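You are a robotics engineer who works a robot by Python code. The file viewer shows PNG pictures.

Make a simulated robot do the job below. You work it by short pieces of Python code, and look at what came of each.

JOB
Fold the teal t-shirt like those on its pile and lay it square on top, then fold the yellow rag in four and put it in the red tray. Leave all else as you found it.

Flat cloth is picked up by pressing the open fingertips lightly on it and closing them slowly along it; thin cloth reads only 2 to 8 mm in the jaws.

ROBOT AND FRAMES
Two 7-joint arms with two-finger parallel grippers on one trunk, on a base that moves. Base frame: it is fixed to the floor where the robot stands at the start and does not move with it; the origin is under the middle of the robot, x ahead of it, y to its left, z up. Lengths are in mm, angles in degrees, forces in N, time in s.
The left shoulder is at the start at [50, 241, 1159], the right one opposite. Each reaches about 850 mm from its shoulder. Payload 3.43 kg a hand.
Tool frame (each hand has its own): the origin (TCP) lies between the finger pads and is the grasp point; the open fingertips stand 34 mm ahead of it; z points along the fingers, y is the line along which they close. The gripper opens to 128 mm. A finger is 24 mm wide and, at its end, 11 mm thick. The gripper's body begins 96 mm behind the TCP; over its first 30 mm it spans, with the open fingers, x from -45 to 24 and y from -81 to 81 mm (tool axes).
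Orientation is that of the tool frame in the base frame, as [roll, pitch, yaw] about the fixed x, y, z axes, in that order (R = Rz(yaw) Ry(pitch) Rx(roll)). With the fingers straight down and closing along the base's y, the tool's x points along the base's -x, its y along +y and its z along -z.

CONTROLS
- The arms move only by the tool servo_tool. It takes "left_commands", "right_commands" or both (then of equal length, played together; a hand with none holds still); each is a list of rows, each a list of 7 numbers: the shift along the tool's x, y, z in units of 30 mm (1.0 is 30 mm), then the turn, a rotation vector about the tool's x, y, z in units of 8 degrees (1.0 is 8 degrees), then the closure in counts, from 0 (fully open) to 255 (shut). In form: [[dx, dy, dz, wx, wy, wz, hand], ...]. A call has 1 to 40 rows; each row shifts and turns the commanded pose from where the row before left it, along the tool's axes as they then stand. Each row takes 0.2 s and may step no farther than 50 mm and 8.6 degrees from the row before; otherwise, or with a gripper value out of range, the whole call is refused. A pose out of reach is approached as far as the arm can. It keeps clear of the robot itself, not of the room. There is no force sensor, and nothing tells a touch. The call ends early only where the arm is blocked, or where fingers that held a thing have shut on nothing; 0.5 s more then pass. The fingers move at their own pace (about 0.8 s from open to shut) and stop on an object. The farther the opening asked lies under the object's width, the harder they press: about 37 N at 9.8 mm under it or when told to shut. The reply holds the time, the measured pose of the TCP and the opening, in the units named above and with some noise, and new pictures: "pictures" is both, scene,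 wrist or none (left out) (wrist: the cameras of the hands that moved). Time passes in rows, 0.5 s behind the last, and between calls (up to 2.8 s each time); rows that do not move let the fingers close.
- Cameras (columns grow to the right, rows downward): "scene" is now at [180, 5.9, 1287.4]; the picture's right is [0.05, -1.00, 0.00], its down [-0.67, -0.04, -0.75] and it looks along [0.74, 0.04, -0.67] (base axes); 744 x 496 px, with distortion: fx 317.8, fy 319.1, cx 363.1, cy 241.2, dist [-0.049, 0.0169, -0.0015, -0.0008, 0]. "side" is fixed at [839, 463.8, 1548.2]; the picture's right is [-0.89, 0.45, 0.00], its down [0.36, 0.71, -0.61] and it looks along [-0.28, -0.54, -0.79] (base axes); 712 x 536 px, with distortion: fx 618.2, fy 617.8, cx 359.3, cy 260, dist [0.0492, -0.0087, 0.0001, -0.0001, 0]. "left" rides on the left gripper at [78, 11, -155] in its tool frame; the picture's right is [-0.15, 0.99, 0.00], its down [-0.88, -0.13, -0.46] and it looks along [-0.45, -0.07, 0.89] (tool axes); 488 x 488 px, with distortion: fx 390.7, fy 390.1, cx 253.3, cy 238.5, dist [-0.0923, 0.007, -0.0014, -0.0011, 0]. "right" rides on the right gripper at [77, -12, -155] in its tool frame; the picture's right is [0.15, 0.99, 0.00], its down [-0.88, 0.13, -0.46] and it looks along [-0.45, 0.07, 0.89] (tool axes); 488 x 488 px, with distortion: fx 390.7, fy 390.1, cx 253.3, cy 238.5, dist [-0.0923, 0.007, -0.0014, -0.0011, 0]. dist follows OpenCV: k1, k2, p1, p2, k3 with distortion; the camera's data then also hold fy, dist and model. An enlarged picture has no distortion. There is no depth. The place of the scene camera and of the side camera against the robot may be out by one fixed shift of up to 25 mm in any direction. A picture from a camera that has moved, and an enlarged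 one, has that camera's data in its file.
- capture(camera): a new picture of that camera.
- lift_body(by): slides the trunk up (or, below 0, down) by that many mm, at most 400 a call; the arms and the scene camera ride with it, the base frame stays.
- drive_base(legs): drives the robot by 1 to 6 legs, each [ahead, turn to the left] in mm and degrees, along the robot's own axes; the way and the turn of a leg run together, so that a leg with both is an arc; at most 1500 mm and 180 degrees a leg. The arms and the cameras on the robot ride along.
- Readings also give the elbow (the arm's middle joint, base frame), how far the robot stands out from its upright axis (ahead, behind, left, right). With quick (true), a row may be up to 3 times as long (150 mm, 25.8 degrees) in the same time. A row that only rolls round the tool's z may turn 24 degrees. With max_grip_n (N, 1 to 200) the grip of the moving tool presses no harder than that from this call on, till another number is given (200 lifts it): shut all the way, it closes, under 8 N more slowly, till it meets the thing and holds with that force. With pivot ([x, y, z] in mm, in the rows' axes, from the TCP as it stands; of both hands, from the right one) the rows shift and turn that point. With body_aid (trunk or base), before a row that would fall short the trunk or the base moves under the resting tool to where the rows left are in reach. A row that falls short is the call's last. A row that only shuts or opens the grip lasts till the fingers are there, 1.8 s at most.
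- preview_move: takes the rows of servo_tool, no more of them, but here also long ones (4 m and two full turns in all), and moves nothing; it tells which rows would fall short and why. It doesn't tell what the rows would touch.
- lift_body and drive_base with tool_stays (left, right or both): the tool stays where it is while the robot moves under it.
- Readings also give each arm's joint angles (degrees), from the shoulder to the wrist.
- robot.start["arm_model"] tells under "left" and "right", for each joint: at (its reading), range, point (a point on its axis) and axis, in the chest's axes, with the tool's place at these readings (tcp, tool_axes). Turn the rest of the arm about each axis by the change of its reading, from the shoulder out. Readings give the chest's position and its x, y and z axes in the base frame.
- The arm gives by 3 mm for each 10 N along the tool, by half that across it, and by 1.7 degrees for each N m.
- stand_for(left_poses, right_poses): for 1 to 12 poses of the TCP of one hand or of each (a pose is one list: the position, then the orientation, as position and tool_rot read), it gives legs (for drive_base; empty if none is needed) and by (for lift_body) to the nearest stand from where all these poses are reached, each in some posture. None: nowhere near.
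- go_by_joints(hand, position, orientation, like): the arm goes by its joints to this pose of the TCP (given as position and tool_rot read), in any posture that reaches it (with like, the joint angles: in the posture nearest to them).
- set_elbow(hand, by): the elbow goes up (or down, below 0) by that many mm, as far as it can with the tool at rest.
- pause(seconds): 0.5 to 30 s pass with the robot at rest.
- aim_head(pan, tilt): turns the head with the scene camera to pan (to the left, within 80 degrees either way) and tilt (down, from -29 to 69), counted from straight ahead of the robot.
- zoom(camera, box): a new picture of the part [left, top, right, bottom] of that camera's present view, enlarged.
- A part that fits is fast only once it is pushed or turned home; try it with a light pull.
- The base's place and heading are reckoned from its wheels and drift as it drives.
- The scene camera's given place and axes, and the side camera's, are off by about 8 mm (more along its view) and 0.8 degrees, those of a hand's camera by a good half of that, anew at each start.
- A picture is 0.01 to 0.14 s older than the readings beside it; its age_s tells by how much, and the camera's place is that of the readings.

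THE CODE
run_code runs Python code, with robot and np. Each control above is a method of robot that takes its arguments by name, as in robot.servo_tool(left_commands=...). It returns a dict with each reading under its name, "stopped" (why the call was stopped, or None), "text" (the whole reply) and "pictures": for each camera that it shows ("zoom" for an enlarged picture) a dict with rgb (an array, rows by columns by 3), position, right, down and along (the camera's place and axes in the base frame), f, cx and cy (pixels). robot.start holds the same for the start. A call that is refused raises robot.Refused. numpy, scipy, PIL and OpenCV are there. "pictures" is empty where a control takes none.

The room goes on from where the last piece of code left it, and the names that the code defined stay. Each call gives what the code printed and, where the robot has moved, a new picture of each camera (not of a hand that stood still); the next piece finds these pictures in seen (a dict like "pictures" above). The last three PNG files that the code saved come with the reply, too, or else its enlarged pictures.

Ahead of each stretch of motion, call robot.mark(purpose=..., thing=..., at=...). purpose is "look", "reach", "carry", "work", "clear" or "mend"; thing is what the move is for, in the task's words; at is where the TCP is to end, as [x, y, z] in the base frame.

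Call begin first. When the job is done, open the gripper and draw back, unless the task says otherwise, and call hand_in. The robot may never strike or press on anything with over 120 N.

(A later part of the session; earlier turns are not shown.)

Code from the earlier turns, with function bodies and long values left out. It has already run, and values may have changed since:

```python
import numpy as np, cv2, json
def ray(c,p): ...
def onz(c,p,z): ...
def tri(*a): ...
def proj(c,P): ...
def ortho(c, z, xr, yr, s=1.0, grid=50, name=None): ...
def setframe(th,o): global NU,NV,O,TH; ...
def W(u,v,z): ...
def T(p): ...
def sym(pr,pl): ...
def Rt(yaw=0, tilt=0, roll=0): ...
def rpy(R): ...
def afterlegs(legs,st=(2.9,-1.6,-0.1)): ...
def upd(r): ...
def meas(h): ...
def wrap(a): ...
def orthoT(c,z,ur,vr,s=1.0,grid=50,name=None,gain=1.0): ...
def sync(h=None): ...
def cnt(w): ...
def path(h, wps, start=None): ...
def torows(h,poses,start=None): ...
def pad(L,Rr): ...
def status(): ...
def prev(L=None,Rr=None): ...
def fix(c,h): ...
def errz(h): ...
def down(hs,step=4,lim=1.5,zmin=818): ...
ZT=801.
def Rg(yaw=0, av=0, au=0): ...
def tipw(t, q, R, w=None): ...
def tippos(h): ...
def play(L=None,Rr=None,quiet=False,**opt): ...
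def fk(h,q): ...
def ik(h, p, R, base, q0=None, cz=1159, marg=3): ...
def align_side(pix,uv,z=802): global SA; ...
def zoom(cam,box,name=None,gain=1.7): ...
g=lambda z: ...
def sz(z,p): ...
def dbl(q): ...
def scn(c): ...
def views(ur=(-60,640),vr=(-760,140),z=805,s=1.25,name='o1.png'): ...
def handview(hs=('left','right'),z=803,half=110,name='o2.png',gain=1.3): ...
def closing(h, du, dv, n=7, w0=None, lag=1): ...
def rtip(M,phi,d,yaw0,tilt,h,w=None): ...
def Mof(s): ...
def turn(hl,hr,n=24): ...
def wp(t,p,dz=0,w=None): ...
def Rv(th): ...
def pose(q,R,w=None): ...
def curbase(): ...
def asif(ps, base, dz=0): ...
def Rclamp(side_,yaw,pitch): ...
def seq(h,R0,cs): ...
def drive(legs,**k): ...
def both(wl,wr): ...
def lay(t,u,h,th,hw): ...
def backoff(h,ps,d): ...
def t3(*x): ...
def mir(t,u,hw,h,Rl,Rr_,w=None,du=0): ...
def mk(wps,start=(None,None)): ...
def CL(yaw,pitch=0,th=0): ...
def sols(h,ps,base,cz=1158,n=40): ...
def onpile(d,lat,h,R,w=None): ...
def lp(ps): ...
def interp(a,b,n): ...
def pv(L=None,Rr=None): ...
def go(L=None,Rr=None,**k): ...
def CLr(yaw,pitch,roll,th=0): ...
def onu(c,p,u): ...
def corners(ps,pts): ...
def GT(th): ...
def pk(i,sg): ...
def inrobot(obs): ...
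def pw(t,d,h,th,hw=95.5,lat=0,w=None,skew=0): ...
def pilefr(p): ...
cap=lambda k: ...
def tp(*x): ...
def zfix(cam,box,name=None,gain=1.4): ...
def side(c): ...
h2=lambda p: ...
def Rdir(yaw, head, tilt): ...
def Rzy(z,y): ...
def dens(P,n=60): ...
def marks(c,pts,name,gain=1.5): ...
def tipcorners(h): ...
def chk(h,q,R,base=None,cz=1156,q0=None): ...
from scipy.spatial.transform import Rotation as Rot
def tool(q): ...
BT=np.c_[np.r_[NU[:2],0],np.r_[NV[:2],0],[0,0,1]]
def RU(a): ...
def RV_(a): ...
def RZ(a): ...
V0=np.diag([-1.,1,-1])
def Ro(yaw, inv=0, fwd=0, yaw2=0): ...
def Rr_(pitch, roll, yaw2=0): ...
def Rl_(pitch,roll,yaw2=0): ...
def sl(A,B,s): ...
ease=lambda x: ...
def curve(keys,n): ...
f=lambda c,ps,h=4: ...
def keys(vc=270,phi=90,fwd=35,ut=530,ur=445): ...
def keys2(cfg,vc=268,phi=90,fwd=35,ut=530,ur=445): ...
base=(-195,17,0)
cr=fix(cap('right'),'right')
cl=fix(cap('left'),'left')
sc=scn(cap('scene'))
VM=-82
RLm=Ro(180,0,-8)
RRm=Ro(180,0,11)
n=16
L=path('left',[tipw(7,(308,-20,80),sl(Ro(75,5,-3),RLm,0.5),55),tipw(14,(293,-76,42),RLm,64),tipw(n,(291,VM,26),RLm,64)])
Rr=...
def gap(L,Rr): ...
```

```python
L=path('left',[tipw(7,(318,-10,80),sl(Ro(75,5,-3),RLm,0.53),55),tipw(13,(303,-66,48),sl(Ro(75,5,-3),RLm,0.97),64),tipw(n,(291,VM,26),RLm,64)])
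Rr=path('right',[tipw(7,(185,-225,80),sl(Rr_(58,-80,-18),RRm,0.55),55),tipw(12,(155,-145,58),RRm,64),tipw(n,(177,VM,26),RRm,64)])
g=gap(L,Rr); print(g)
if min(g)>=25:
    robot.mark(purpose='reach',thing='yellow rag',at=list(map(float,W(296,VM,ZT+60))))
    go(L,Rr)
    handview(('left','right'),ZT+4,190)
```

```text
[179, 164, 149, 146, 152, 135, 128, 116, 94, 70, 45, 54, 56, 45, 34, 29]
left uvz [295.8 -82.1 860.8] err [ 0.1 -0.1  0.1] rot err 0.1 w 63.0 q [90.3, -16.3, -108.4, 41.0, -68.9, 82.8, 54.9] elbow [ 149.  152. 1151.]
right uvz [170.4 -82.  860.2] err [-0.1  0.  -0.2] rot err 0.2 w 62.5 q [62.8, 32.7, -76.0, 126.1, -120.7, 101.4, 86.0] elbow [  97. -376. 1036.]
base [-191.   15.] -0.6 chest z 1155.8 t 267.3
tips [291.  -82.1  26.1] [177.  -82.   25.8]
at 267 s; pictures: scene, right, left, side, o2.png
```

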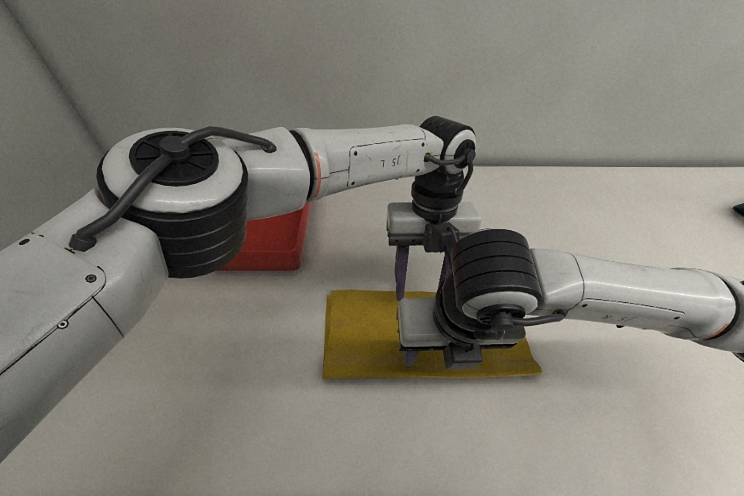

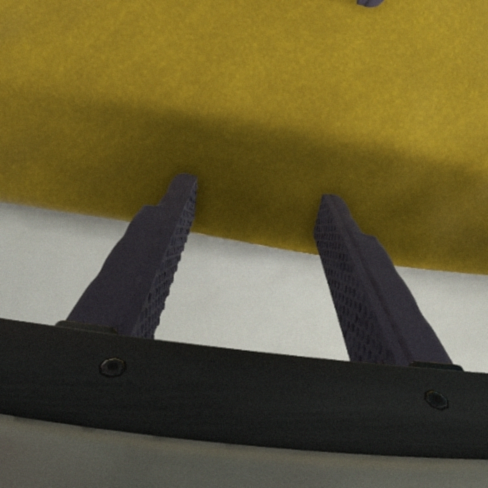

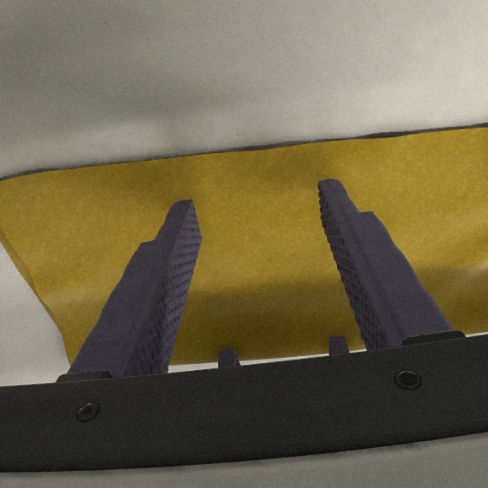

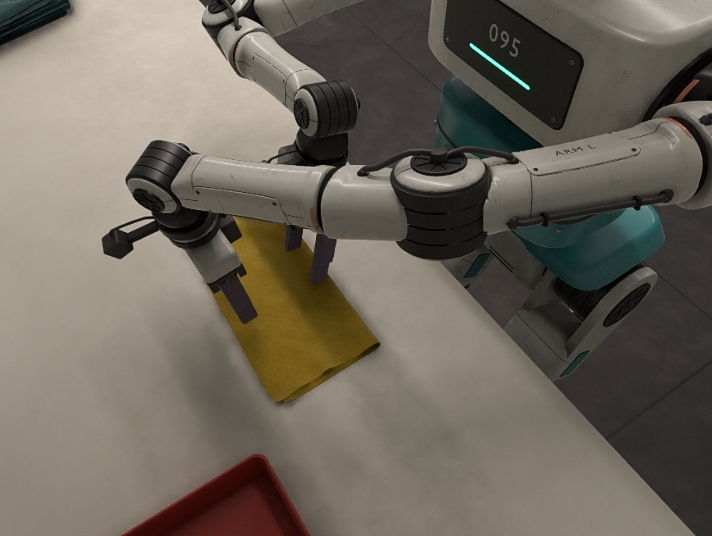

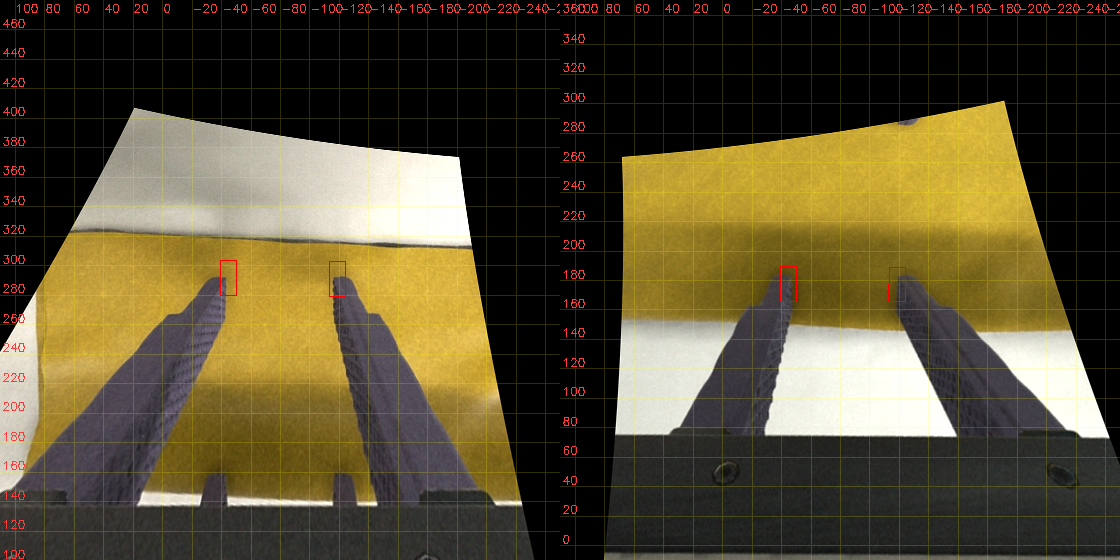

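```python
L=path('left',[tipw(2,(290,-83.5,9),RLm,64),tipw(4,(290,-84,2),RLm,64)])
Rr=path('right',[tipw(2,(177,-81,9),RRm,64),tipw(4,(177,-81,2.5),RRm,64)])
robot.mark(purpose='reach',thing='yellow rag',at=list(map(float,W(295,-84,ZT+36))))
go(L,Rr)
```

```text
left uvz [295.  -83.9 838.5] err [0.3 0.1 1.8] rot err 0.1 w 63.0 q [87.6, -17.4, -109.4, 38.8, -69.9, 81.2, 54.0] elbow [ 146.  146. 1137.]
right uvz [170.5 -80.5 838.2] err [0.  0.5 1.3] rot err 0.3 w 62.5 q [60.6, 32.9, -78.1, 124.8, -124.3, 98.8, 85.4] elbow [  91. -377. 1027.]
base [-191.   15.] -0.6 chest z 1156.0 t 268.4
tips [290.2 -83.9   3.8] [177.1 -80.4   3.8]
at 268 s; pictures: scene, right, left, side
```

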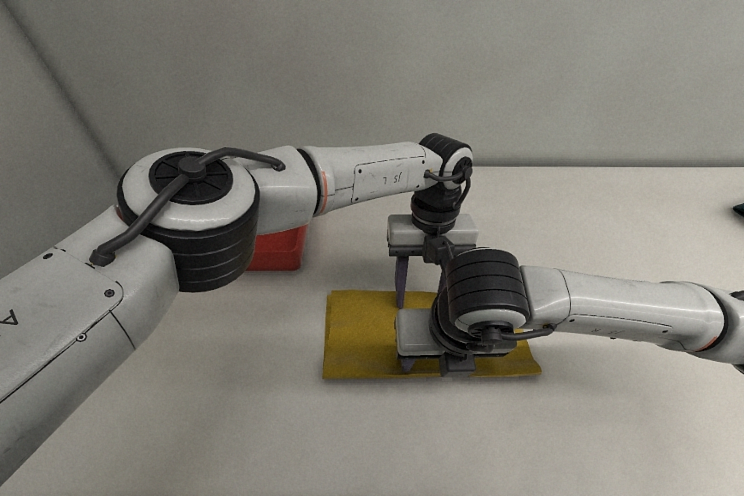

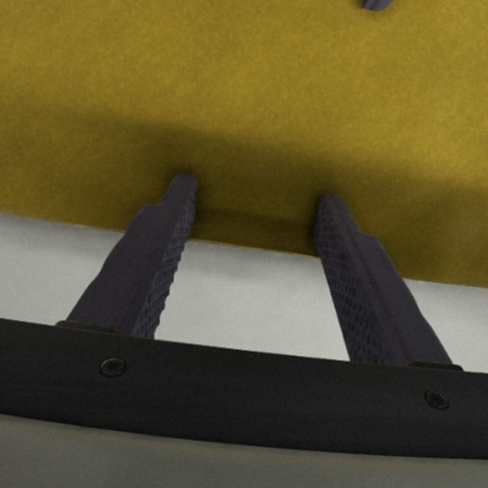

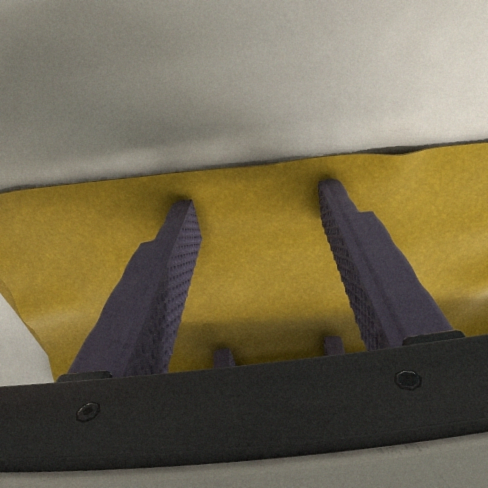

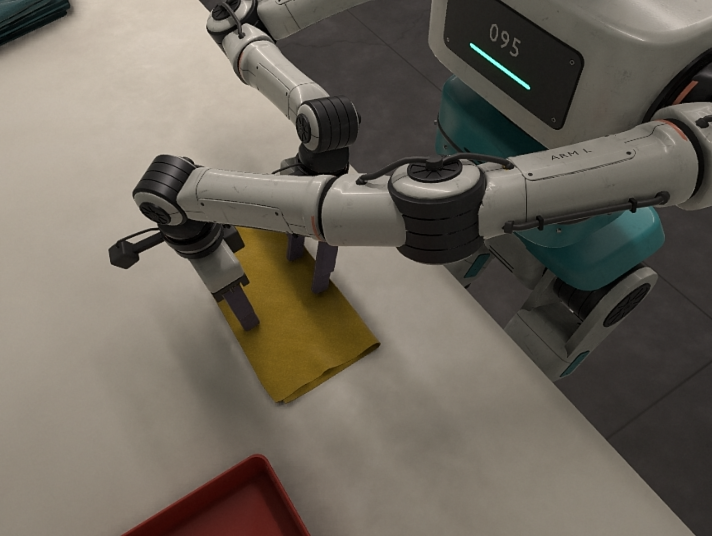

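```python
ws=[56,47,38,29,20,11,0,0]
L=path('left',[tipw(i+1,(290,-84,2-1.2*min(1,(i+1)/4)+0.1*(i>3)*(i-3)),RLm,w) for i,w in enumerate(ws)])
Rr=path('right',[tipw(i+1,(177,-81,2.5-1.5*min(1,(i+1)/4)+0.1*(i>3)*(i-3)),RRm,w) for i,w in enumerate(ws)])
robot.mark(purpose='work',thing='yellow rag',at=list(map(float,W(295,-84,ZT+35))))
go(L,Rr)
zl=zfix('left',[130,110,380,360],'a1.png',1.8); zr=zfix('right',[130,80,380,330],'a2.png',2.2)
zd=side(zoom('side',[190,200,420,410],'a3.png',1.7))
```

```text
left uvz [294.4 -84.2 838.6] err [-0.3 -0.2  2.7] rot err 0.4 w 9.9 q [87.8, -17.1, -109.4, 39.8, -70.1, 80.8, 54.7] elbow [ 147.  148. 1138.]
right uvz [170.3 -80.9 838.2] err [-0.3  0.1  2.4] rot err 0.3 w 9.0 q [60.6, 33.0, -78.0, 124.9, -124.2, 98.8, 85.3] elbow [  91. -377. 1026.]
base [-191.   15.] -0.6 chest z 1155.8 t 276.6
tips [289.9 -84.3   3.9] [176.9 -80.8   3.8]
at 277 s; pictures: scene, right, left, side, a1.png, a2.png, a3.png
```

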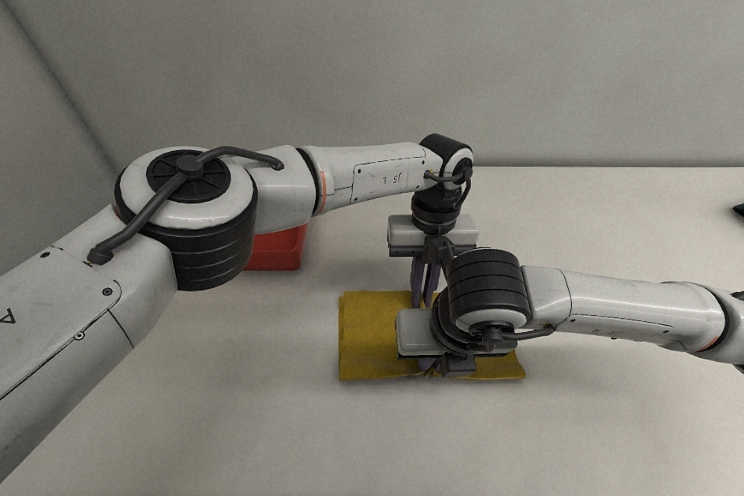

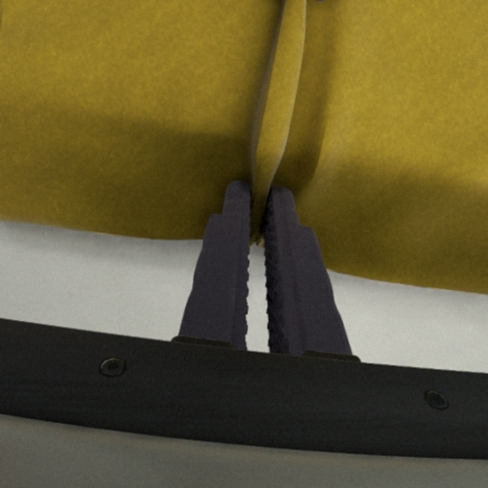

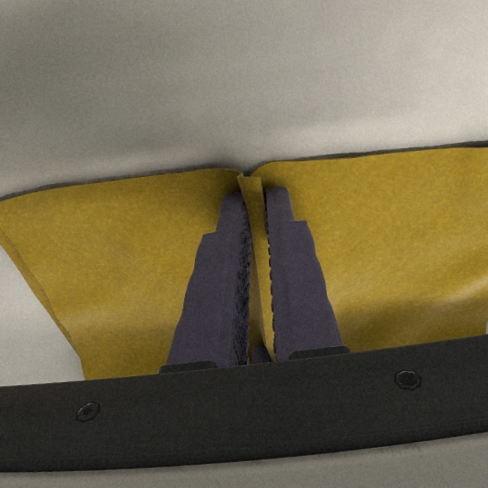

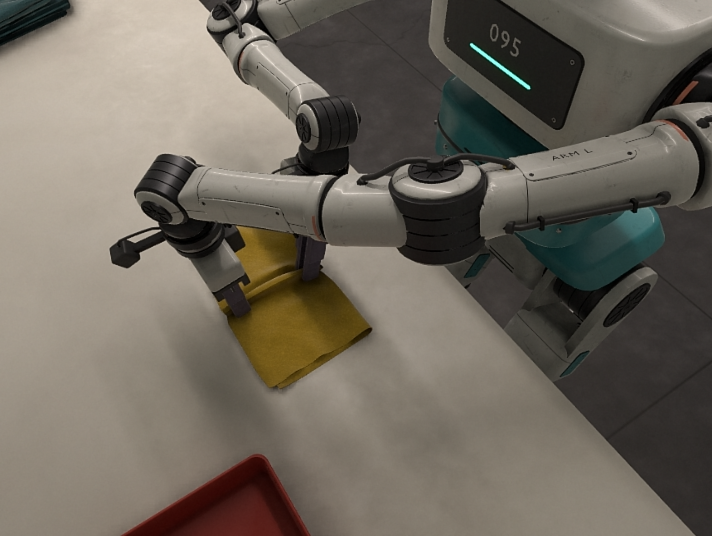

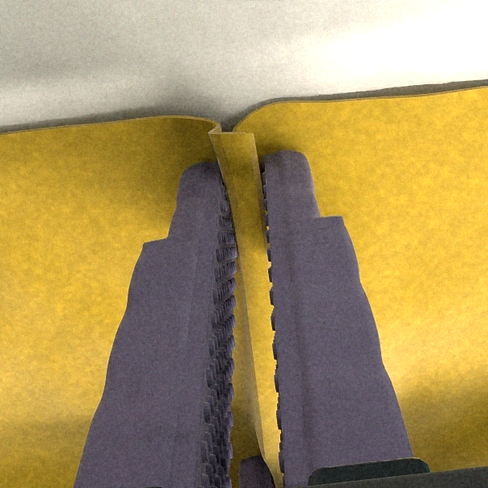

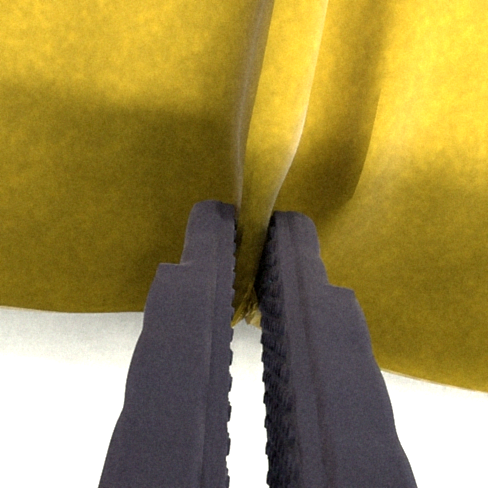

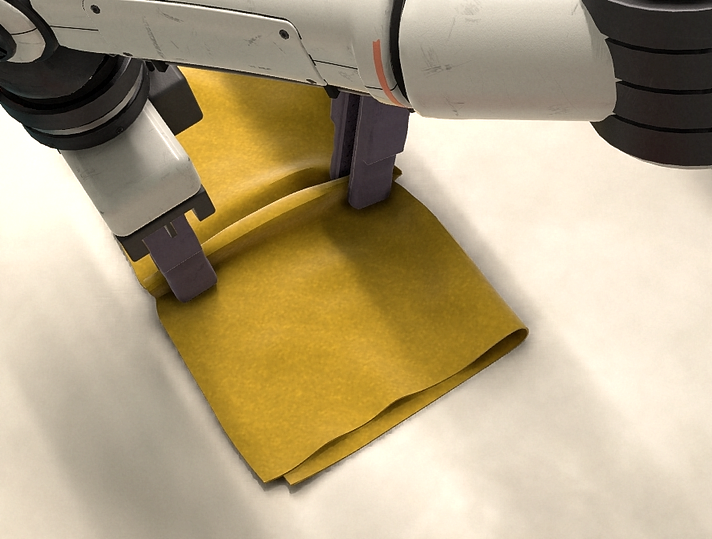

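```python
sc=scn(cap('scene'))
print('scene',f(sc,[(345,291),(339,296),(339,379),(525,376)]))
n=8
L=path('left',[tipw(i,(290-8*ease(i/n),-84+10*ease(i/n)**2,2+168*ease(i/n)),RLm,0) for i in range(1,n+1)])
Rr=path('right',[tipw(i,(177-8*ease(i/n),-81+10*ease(i/n)**2,2+168*ease(i/n)),RRm,0) for i in range(1,n+1)])
robot.mark(purpose='work',thing='yellow rag',at=list(map(float,W(287,-74,ZT+204))))
go(L,Rr)
zd=side(zoom('side',[150,150,400,390],'a3.png',1.7))
```

```text
scene [[313.7, 53.5], [302.7, 64.0], [154.0, 57.0], [154.6, -222.1]]
left uvz [ 286.5  -73.8 1004.8] err [-0.2  0.2  0.1] rot err 0.2 w 9.6 q [105.7, -12.1, -101.6, 47.4, -61.8, 93.7, 58.5] elbow [ 146.  173. 1233.]
right uvz [ 161.8  -71.2 1004.5] err [-0.7 -0.2  0.1] rot err 0.3 w 8.2 q [96.1, 31.0, -79.0, 125.8, -88.6, 99.2, 94.3] elbow [ 127. -368. 1189.]
base [-191.   15.] -0.6 chest z 1155.7 t 278.7
tips [281.8 -73.9 170.1] [168.4 -71.2 170.1]
at 279 s; pictures: scene, right, left, side, a3.png
```

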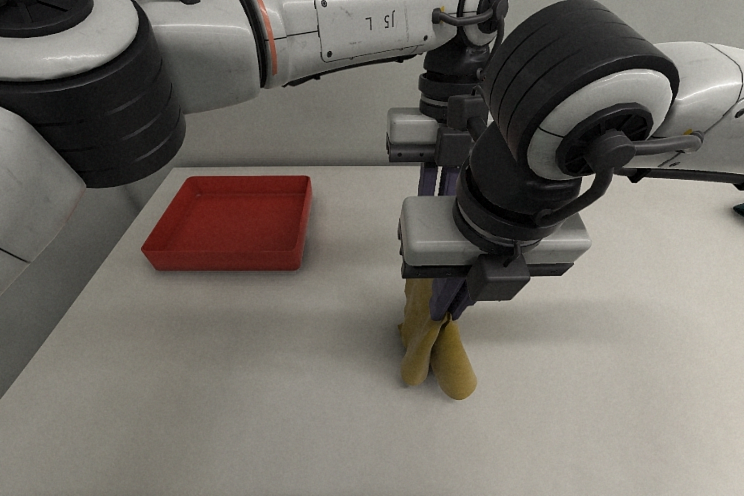

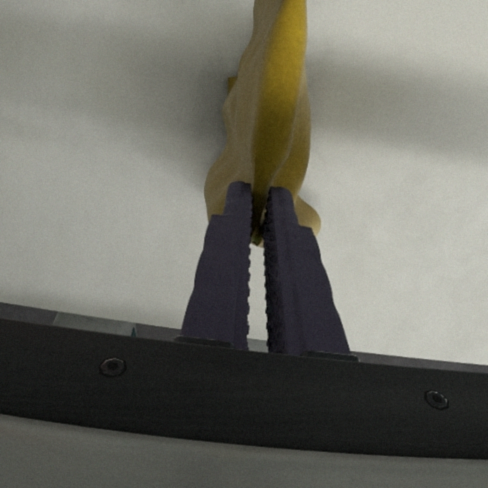

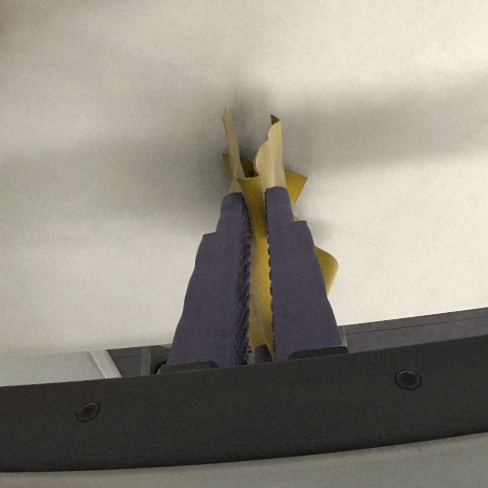

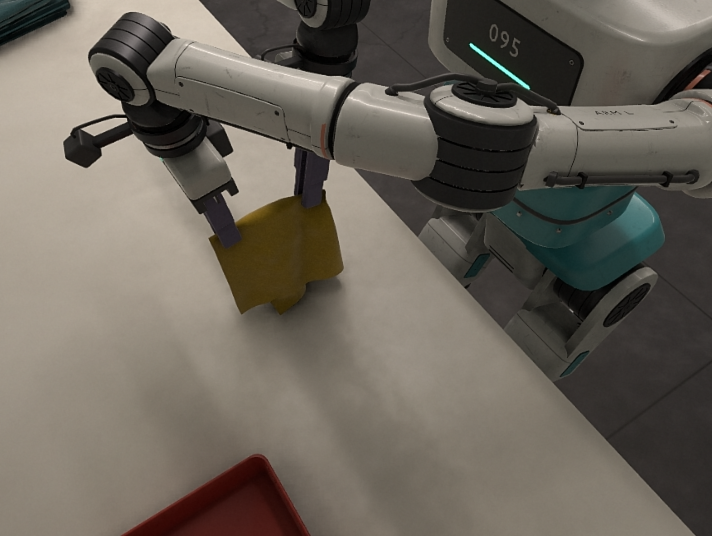

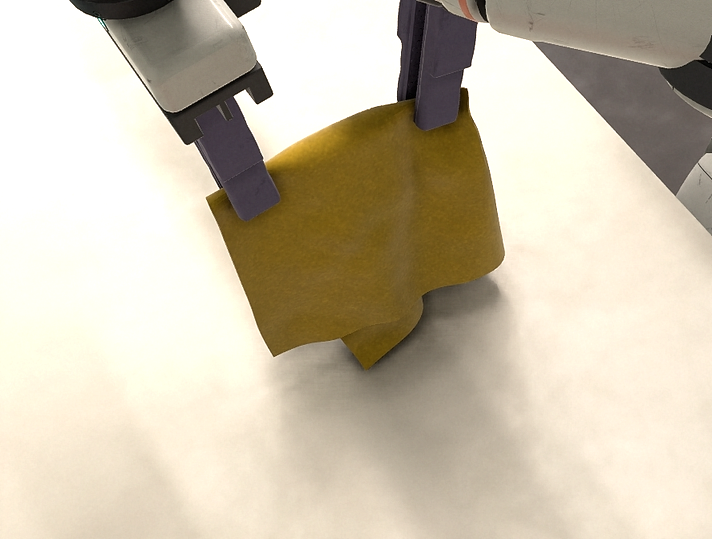

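```python
zl=zfix('left',[190,80,370,260],'a1.png',1.7)
Zs=zfix('scene',[350,270,520,410],'a2.png',2.0)
zd=side(zoom('side',[195,180,365,330],'a3.png',2.0))
```

```text
at 280 s; pictures: a1.png, a2.png, a3.png
```

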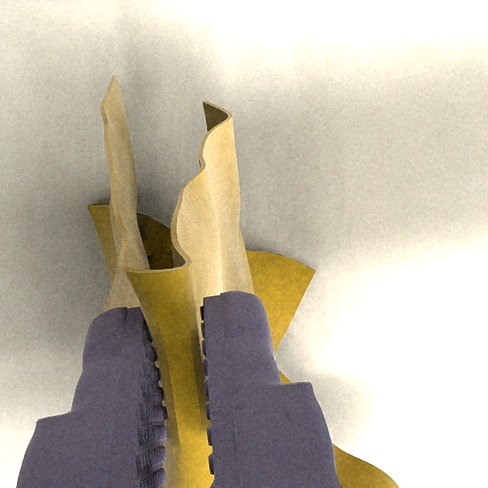

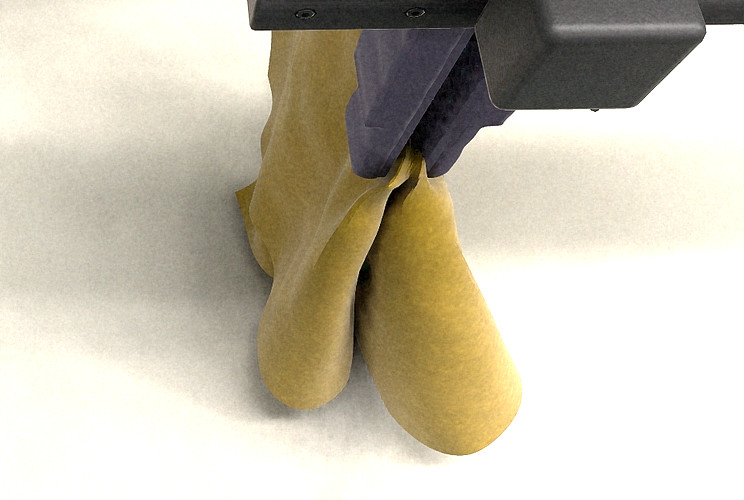

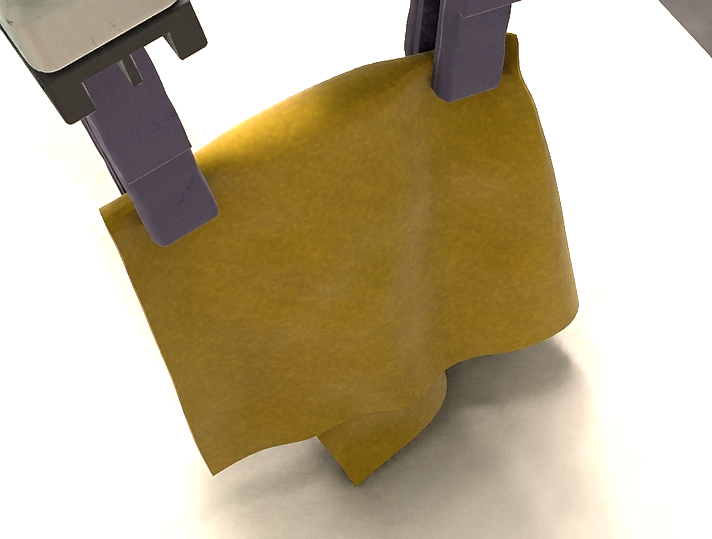

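```python
print('outer left corner',t3((zl,(114,76)),(zd,(214,475))))
print('inner left corner',t3((zl,(88,205)),(zd,(357,486))),t3((Zs,(236,193)),(zd,(357,486))))
qL=[105.7,-12.1,-101.6,47.4,-61.8,93.7,58.5]; qR=[96.1,31.0,-79.0,125.8,-88.6,99.2,94.3]
def pair(O_,yaw,th,lr=0,fwd=0,sep=114):
    # right pinch at O_, crest heading yaw, crest dipping th; lr: right hand lags in-plane
    M=RZ(yaw)@RV_(th)
    F=RZ(yaw)@RU(-fwd)@RV_(th)
    l=np.array(O_)+F@np.array([sep,-3,0])
    RL_=BT@F@BT.T@RLm; RR_=BT@RZ(yaw)@RU(-fwd)@RV_(th-lr)@BT.T@RRm
    return l,RL_,np.array(O_,float),RR_
for O_,yaw,th,lr,fw in [((260,-130,255),90,48,0,0),((260,-130,255),90,48,10,0),((260,-130,255),110,48,0,0),((300,-100,255),120,48,0,0),((300,-100,255),135,48,0,0),((300,0,255),120,48,5,0),((240,-110,215),45,20,0,0),((260,-110,235),80,35,0,0)]:
    l,RL_,r,RR_=pair(O_,yaw,th,lr,fw)
    a=chk('left',l,RL_,q0=[80,20,-90,80,-90,70,130]); b=chk('right',r,RR_,q0=[90,25,-80,110,-100,90,0])
    print(O_,yaw,th,l.round(),a[0],a[1],b[0],b[1])
```

```text
outer left corner (array([297., -57.,  20.]), [0.4, 0.4])
inner left corner (array([247., -37.,  -4.]), [0.3, 0.3]) (array([247., -37.,  -4.]), [0.7, 0.7])
(260, -130, 255) 90 48 [263. -54. 170.] [ 72.  37. -73. 103. -73.  50. 144.] 0.0 [ 123.    3. -113.   80.  -69.  112.  -27.] 0.0
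(260, -130, 255) 90 48 [263. -54. 170.] [ 72.  37. -73. 103. -73.  50. 144.] 0.0 [ 119.   12. -103.   84.  -72.  112.  -25.] 0.0
(260, -130, 255) 110 48 [237. -57. 170.] [ 129.   24. -141.  125.  -35.  -12.  148.] 0.0 [ 121.   10. -104.   94.  -80.  112.  -35.] 0.0
(300, -100, 255) 120 48 [264. -32. 170.] [ 132.   23. -144.  127.  -19.  -19.  139.] 0.0 [ 116.    7. -100.   88.  -90.  112.  -47.] 0.0
(300, -100, 255) 135 48 [248. -44. 170.] [ 137.    8. -141.  135.    6.  -40.  141.] 0.0 [112.  13. -92. 100. -99. 112. -56.] 0.0
(300, 0, 255) 120 48 [264.  68. 170.] [ 129.   53. -144.  127.  -71.    4.  169.] 12.3 [114.  -9. -96.  68. -88. 112. -49.] 0.0
(240, -110, 215) 45 20 [318. -36. 176.] [ 91.  -0. -76.  41. -71. 101.  91.] 0.0 [100.  25. -80.  91. -77. 112.  24.] 0.0
(260, -110, 235) 80 35 [279. -19. 170.] [ 80.  32. -74.  90. -69.  69. 134.] 0.0 [ 115.   11. -101.   79.  -72.  112.  -16.] 0.0
at 280 s; pictures: none, as the robot has not moved
```

```python
n=27
WL=[tipw(1,(282,-74,170),RLm,30),tipw(3,(291,-72,212),RLm,32),tipw(7,(290,50,235),Ro(175,-5,0),32),tipw(16,(170,320,215),Ro(150,-12,12),32),tipw(n,(170,320,215),Ro(150,-12,12),32)]
WR=[tipw(1,(169,-71,170),RRm,0),tipw(4,(169,-73,185),RRm,0)]
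def RK(yaw,tilt,roll=0):
    # camera on the underside; fingers toward heading yaw, tilted; roll about that heading
    return BT@RZ(yaw)@RU(roll)@RV_(-tilt)@V0
print(np.abs(RK(180,-11)-RRm).max())
for i in range(5,n+1):
    s=(i-4)/(n-4); e=ease(s)
    WR.append(tipw(i,(169+140*e,-73-20*e,185+80*min(1,ease(min(1,s*1.6)))),RK(180+188*s,-11+45*s**1.6),0))
L=path('left',WL);Rr=path('right',WR)
print(gap(L,Rr)); print(pv(L,Rr))
print([round(np.degrees(Rot.from_matrix(a[1].T@b[1]).magnitude()),1) for a,b in zip(Rr[:-1],Rr[1:])])
for base in [(-205,140,20),(-205,120,20),(-210,110,25)]:
    print(base,chk('right',(565,235,215),RK(45,34,-15),base=base,q0=[90,10,-90,60,-100,70,-140]),chk('right',(445,355,22),RK(45,34,-32),base=base,q0=[90,10,-90,60,-100,70,-140]))
print((BT.T@RK(45,34,-32)).round(2))
```

```text
2.336736254364077e-17
[28, 31, 35, 30, 20, 11, 12, 30, 56, 86, 120, 157, 194, 224, 244, 247, 242, 240, 242, 247, 258, 258, 257, 260, 270, 285, 297]
every row is in reach
[np.float64(0.0), np.float64(0.0), np.float64(0.0), np.float64(8.2), np.float64(8.2), np.float64(8.2), np.float64(8.2), np.float64(8.3), np.float64(8.3), np.float64(8.3), np.float64(8.3), np.float64(8.4), np.float64(8.4), np.float64(8.4), np.float64(8.4), np.float64(8.5), np.float64(8.5), np.float64(8.5), np.float64(8.5), np.float64(8.6), np.float64(8.6), np.float64(8.6), np.float64(8.7), np.float64(8.7), np.float64(8.7), np.float64(8.7)]
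(-205, 140, 20) (array([ 107.,   21., -110.,   58.,  -90.,   56., -169.]), 0.5, array([ 224.,  -62., 1237.])) (array([  85.,   -1., -112.,   64., -134.,   66., -131.]), 0.0, array([ 207.,   56., 1121.]))
(-205, 120, 20) (array([ 106.,   18., -109.,   54.,  -90.,   57., -169.]), 1.1, array([ 224.,  -62., 1235.])) (array([  84.,   -5., -112.,   57., -132.,   65., -133.]), 0.0, array([ 196.,   57., 1119.]))
(-210, 110, 25) (array([  99.,   26.,  -92.,   59., -106.,   66., -167.]), 0.0, array([ 244.,  -75., 1200.])) (array([  85.,    1., -112.,   61., -133.,   67., -130.]), 0.0, array([ 211.,   55., 1121.]))
[[-0.38 -0.6   0.71]
 [-0.8   0.6   0.08]
 [-0.47 -0.53 -0.7 ]]
at 280 s; pictures: scene, side
```

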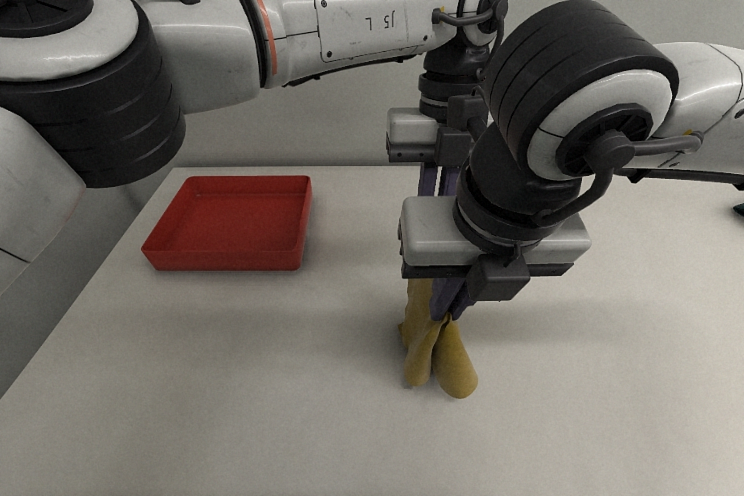

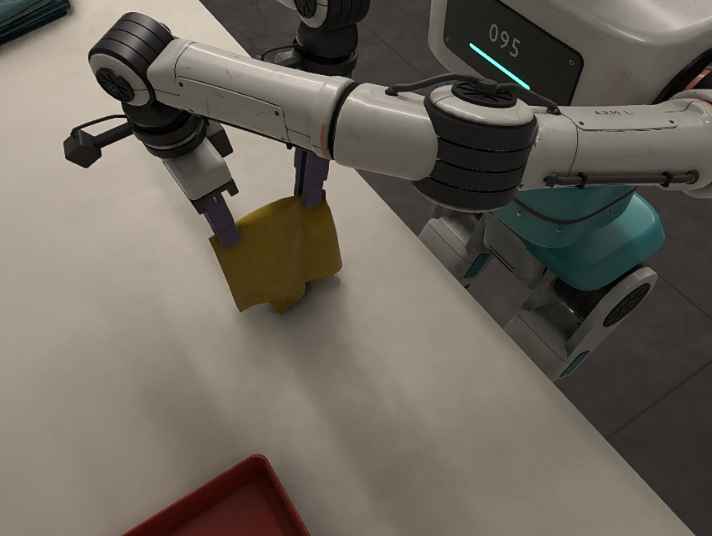

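```python
n=30
WL=[tipw(1,(282,-74,170),RLm,30),tipw(3,(294,-70,212),RLm,32),tipw(6,(296,55,235),Ro(175,-5,-3),32),tipw(15,(170,320,215),Ro(150,-12,12),32),tipw(n,(170,320,215),Ro(150,-12,12),32)]
WR=[tipw(1,(169,-71,170),RRm,0),tipw(6,(166,-75,190),RRm,0)]
for i in range(7,n+1):
    s=(i-6)/(n-6); e=ease(s)
    WR.append(tipw(i,(166+143*e,-75-18*e,190+75*min(1,ease(min(1,s*1.6)))),RK(180+188*s,-11+45*s**1.4),0))
L=path('left',WL);Rr=path('right',WR)
g=gap(L,Rr); print(g)
if min(g)>=24:
    robot.mark(purpose='mend',thing='yellow rag',at=list(map(float,W(290,-96,ZT+293))))
    go(L,Rr)
    Zs=zfix('scene',[330,120,560,340],'a2.png',1.7)
    zd=side(zoom('side',[60,60,330,330],'a3.png',1.8))
```

```text
[28, 32, 39, 32, 26, 33, 61, 92, 120, 149, 181, 212, 238, 250, 251, 247, 244, 243, 238, 235, 234, 238, 246, 256, 255, 255, 260, 271, 286, 297]
Traceback (most recent call last):
  File "code139", line 11, in <module>
    go(L,Rr)
    ~~^^^^^^
  File "code58", line 11, in go
    return play(L,Rr,**k)
  File "code17", line 17, in play
    r=upd(robot.servo_tool(**kw))
          ~~~~~~~~~~~~~~~~^^^^^^
Refused: row 5 steps farther than a row can; nothing moved
at 280 s; pictures: scene, side
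```

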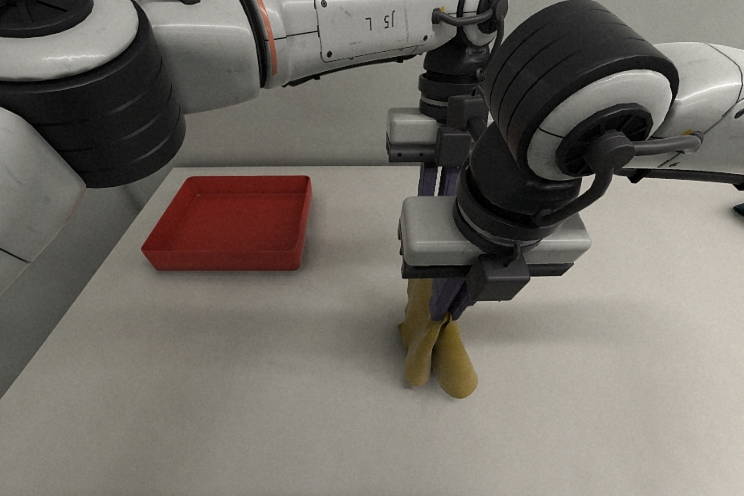

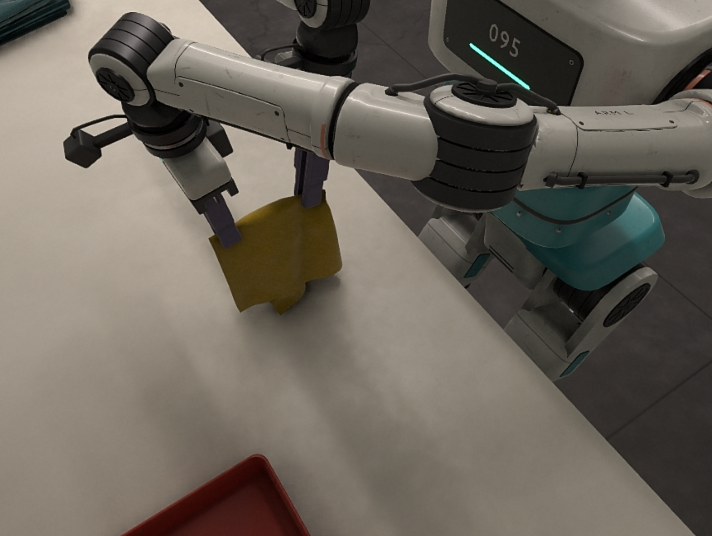

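```python
WL=[tipw(1,(282,-74,170),RLm,30),tipw(3,(295,-68,212),RLm,32),tipw(6,(298,35,232),Ro(177,-4,-5),32),tipw(16,(170,320,215),Ro(150,-12,12),32),tipw(n,(170,320,215),Ro(150,-12,12),32)]
L=path('left',WL)
def steps(P): return max(np.linalg.norm(a[0]-b[0]) for a,b in zip(P[:-1],P[1:])), max(np.degrees(Rot.from_matrix(a[1].T@b[1]).magnitude()) for a,b in zip(P[:-1],P[1:]))
g=gap(L,Rr); print(g,steps(L),steps(Rr))
if min(g)>=22:
    robot.mark(purpose='mend',thing='yellow rag',at=list(map(float,W(290,-96,ZT+293))))
    go(L,Rr)
    Zs=zfix('scene',[330,120,560,340],'a2.png',1.7)
    zd=side(zoom('side',[60,60,330,330],'a3.png',1.8))
```

```text
[28, 32, 39, 36, 32, 29, 38, 66, 95, 120, 149, 181, 210, 234, 245, 247, 244, 243, 238, 235, 234, 238, 246, 256, 255, 255, 260, 271, 286, 297] (np.float64(43.025803437131714), np.float64(3.46832821667646)) (np.float64(9.914350589909747), np.float64(8.253838414561306))
left uvz [ 162.3  327.3 1048.5] err [-0.8  0.3 -0. ] rot err 0.2 w 32.6 q [119.6, 84.8, -95.1, 127.4, -72.6, 90.7, 14.4] elbow [ -99.  565. 1178.]
right uvz [ 289.6  -95.  1094.6] err [-0.5  0.6  0.4] rot err 0.3 w 4.2 q [117.2, 38.6, -93.9, 117.6, -97.4, 80.7, -107.9] elbow [  80. -403. 1272.]
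base [-191.   15.] -0.6 chest z 1156.4 t 287.3
tips [169.2 320.3 215. ] [308.5 -92.3 265.4]
at 288 s; pictures: scene, right, left, side, a2.png, a3.png
```

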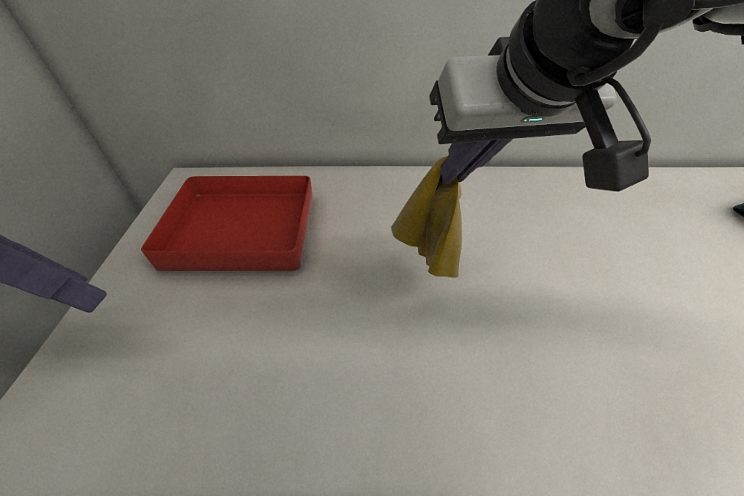

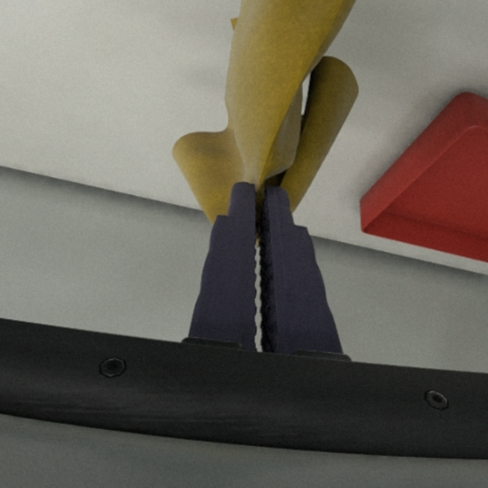

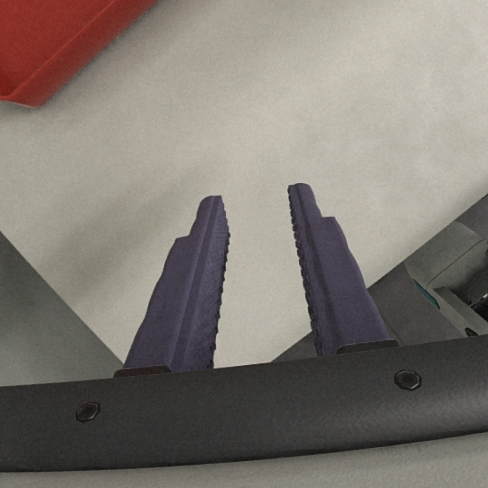

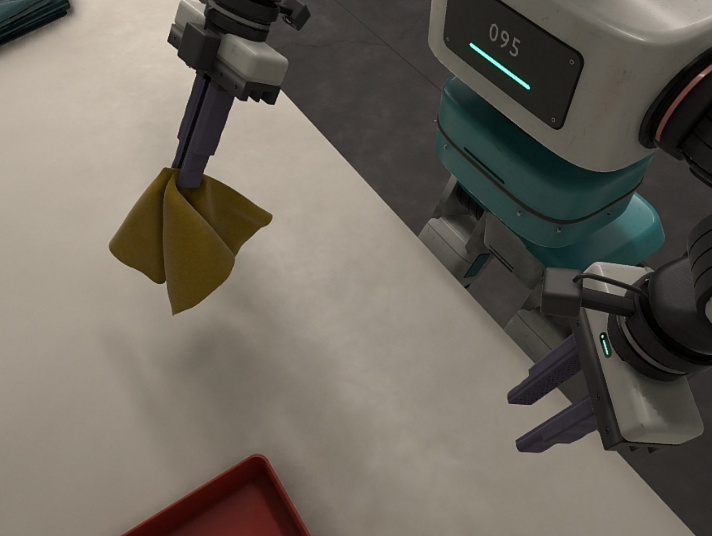

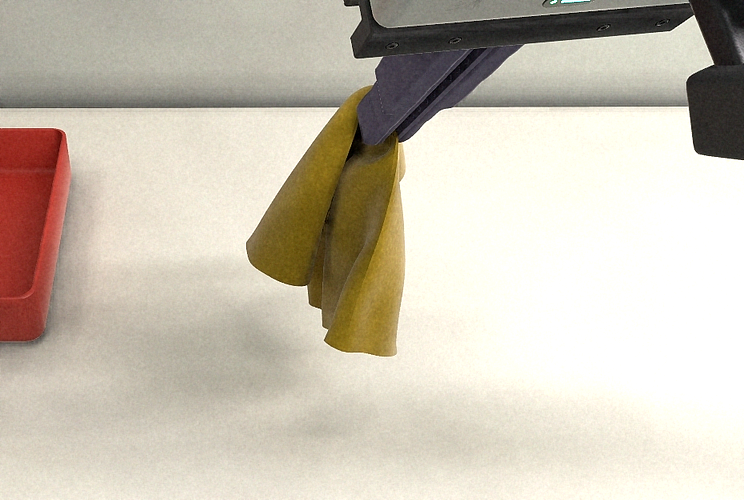

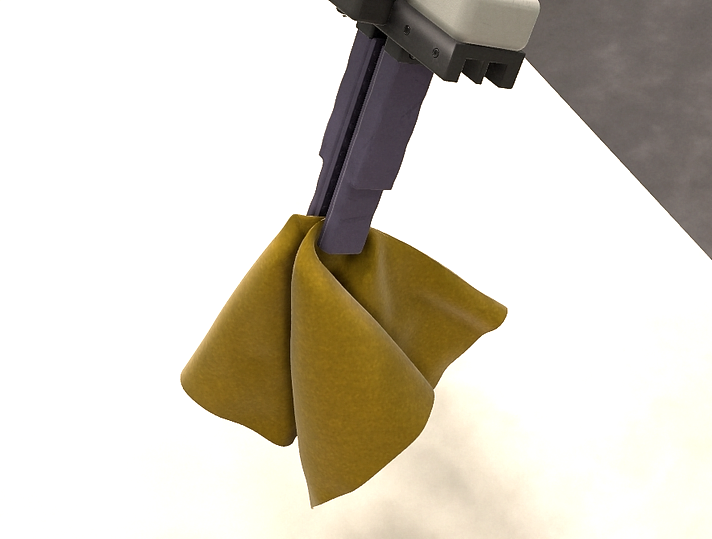

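```python
Zs=zfix('scene',[375,140,505,290],'a1.png',1.7)
zd=side(zoom('side',[90,150,300,330],'a2.png',1.7))
cr=fix(cap('right'),'right')
zr=zfix('right',[130,0,390,260],'a3.png',1.5)
```

```text
at 289 s; pictures: a1.png, a2.png, a3.png
```

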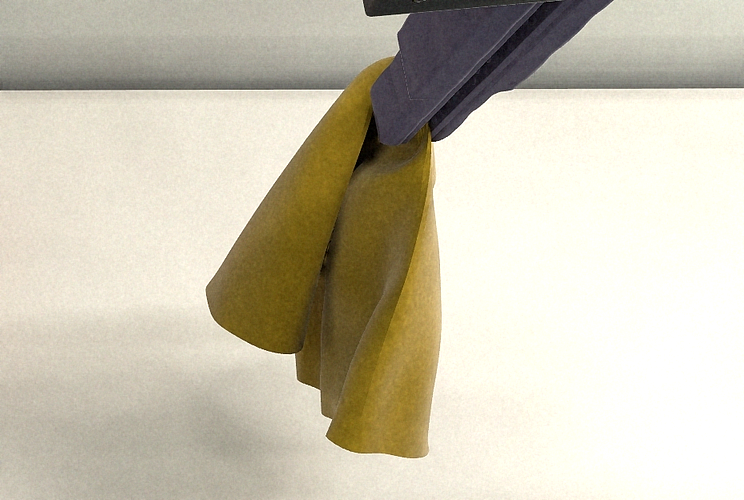

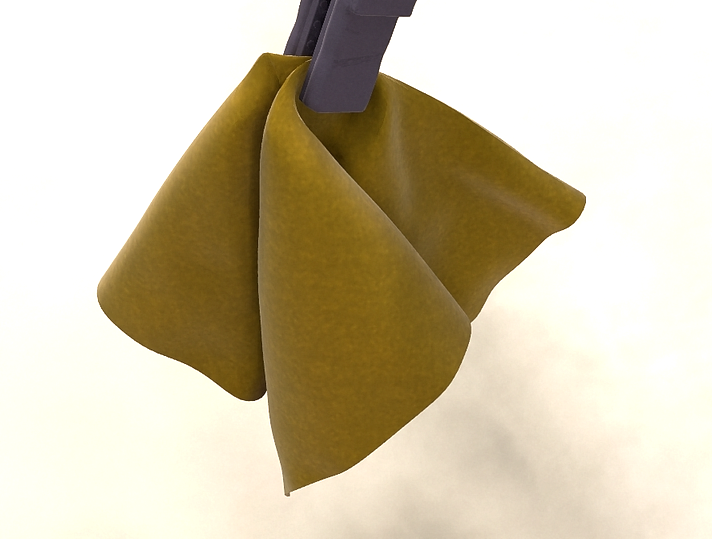

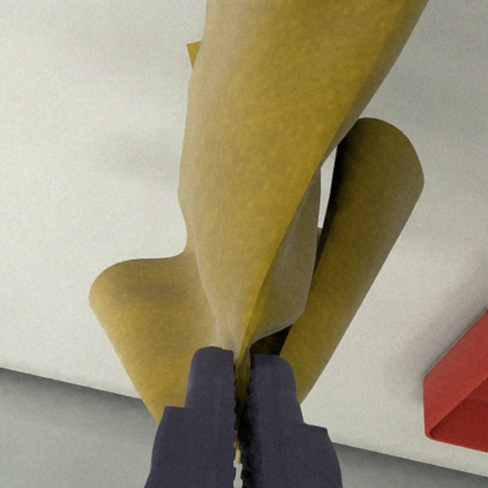

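```python
for h in (20,40,60,80,100,120):
    P=onz(zd,(287,494),ZT+h); print(h,T(P).round(),proj(Zs,P).round(),proj(zr,P).round())
print('---')
for ps in [(297,380),(322,415),(328,436),(207,290),(303,348),(428,455)]:
    for nm,pr in [('tip',(287,494)),('farlow',(255,400)),('mid',(470,325)),('M',(586,200)),('M2',(550,235)),('far',(97,295))]:
        r=t3((Zs,ps),(zd,pr))
        if r[1][0]<5: print(ps,nm,r)
print('right cam corner',[(ps,t3((Zs,ps),(zr,(188,44)))) for ps in [(297,380),(322,415)]])
```

```text
20 [ 377. -104.  821.] [[327. 397.]] [[220.  70.]]
40 [377. -89. 841.] [[306. 372.]] [[242. 102.]]
60 [378. -75. 861.] [[285. 346.]] [[266. 136.]]
80 [379. -60. 881.] [[262. 320.]] [[289. 171.]]
100 [380. -46. 901.] [[238. 291.]] [[314. 207.]]
120 [381. -31. 921.] [[214. 262.]] [[340. 244.]]
---
(297, 380) tip (array([376., -87.,  38.]), [3.4, 3.4])
(297, 380) mid (array([285., -60., 133.]), [1.1, 1.1])
(297, 380) M (array([231., -46., 192.]), [1.3, 1.3])
(297, 380) M2 (array([247., -50., 175.]), [0.7, 0.7])
(322, 415) tip (array([ 374., -105.,   11.]), [4.5, 4.5])
(322, 415) mid (array([281., -74., 114.]), [0.4, 0.4])
(322, 415) M (array([226., -57., 178.]), [0.7, 0.7])
(322, 415) M2 (array([242., -62., 160.]), [0.1, 0.1])
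(328, 436) mid (array([279., -79., 104.]), [1.6, 1.6])
(328, 436) M (array([224., -61., 170.]), [0.9, 0.9])
(328, 436) M2 (array([239., -66., 152.]), [1.6, 1.6])
(207, 290) mid (array([295., -19., 181.]), [1.3, 1.3])
(207, 290) M (array([242., -12., 228.]), [0.8, 0.8])
(207, 290) M2 (array([258., -15., 215.]), [1.4, 1.4])
(303, 348) tip (array([379., -83.,  55.]), [3.6, 3.6])
right cam corner [((297, 380), (array([ 410., -110.,  -22.]), [19.0, 19.0])), ((322, 415), (array([ 417., -120.,  -49.]), [5.3, 5.3]))]
at 289 s; pictures: none, as the robot has not moved
```

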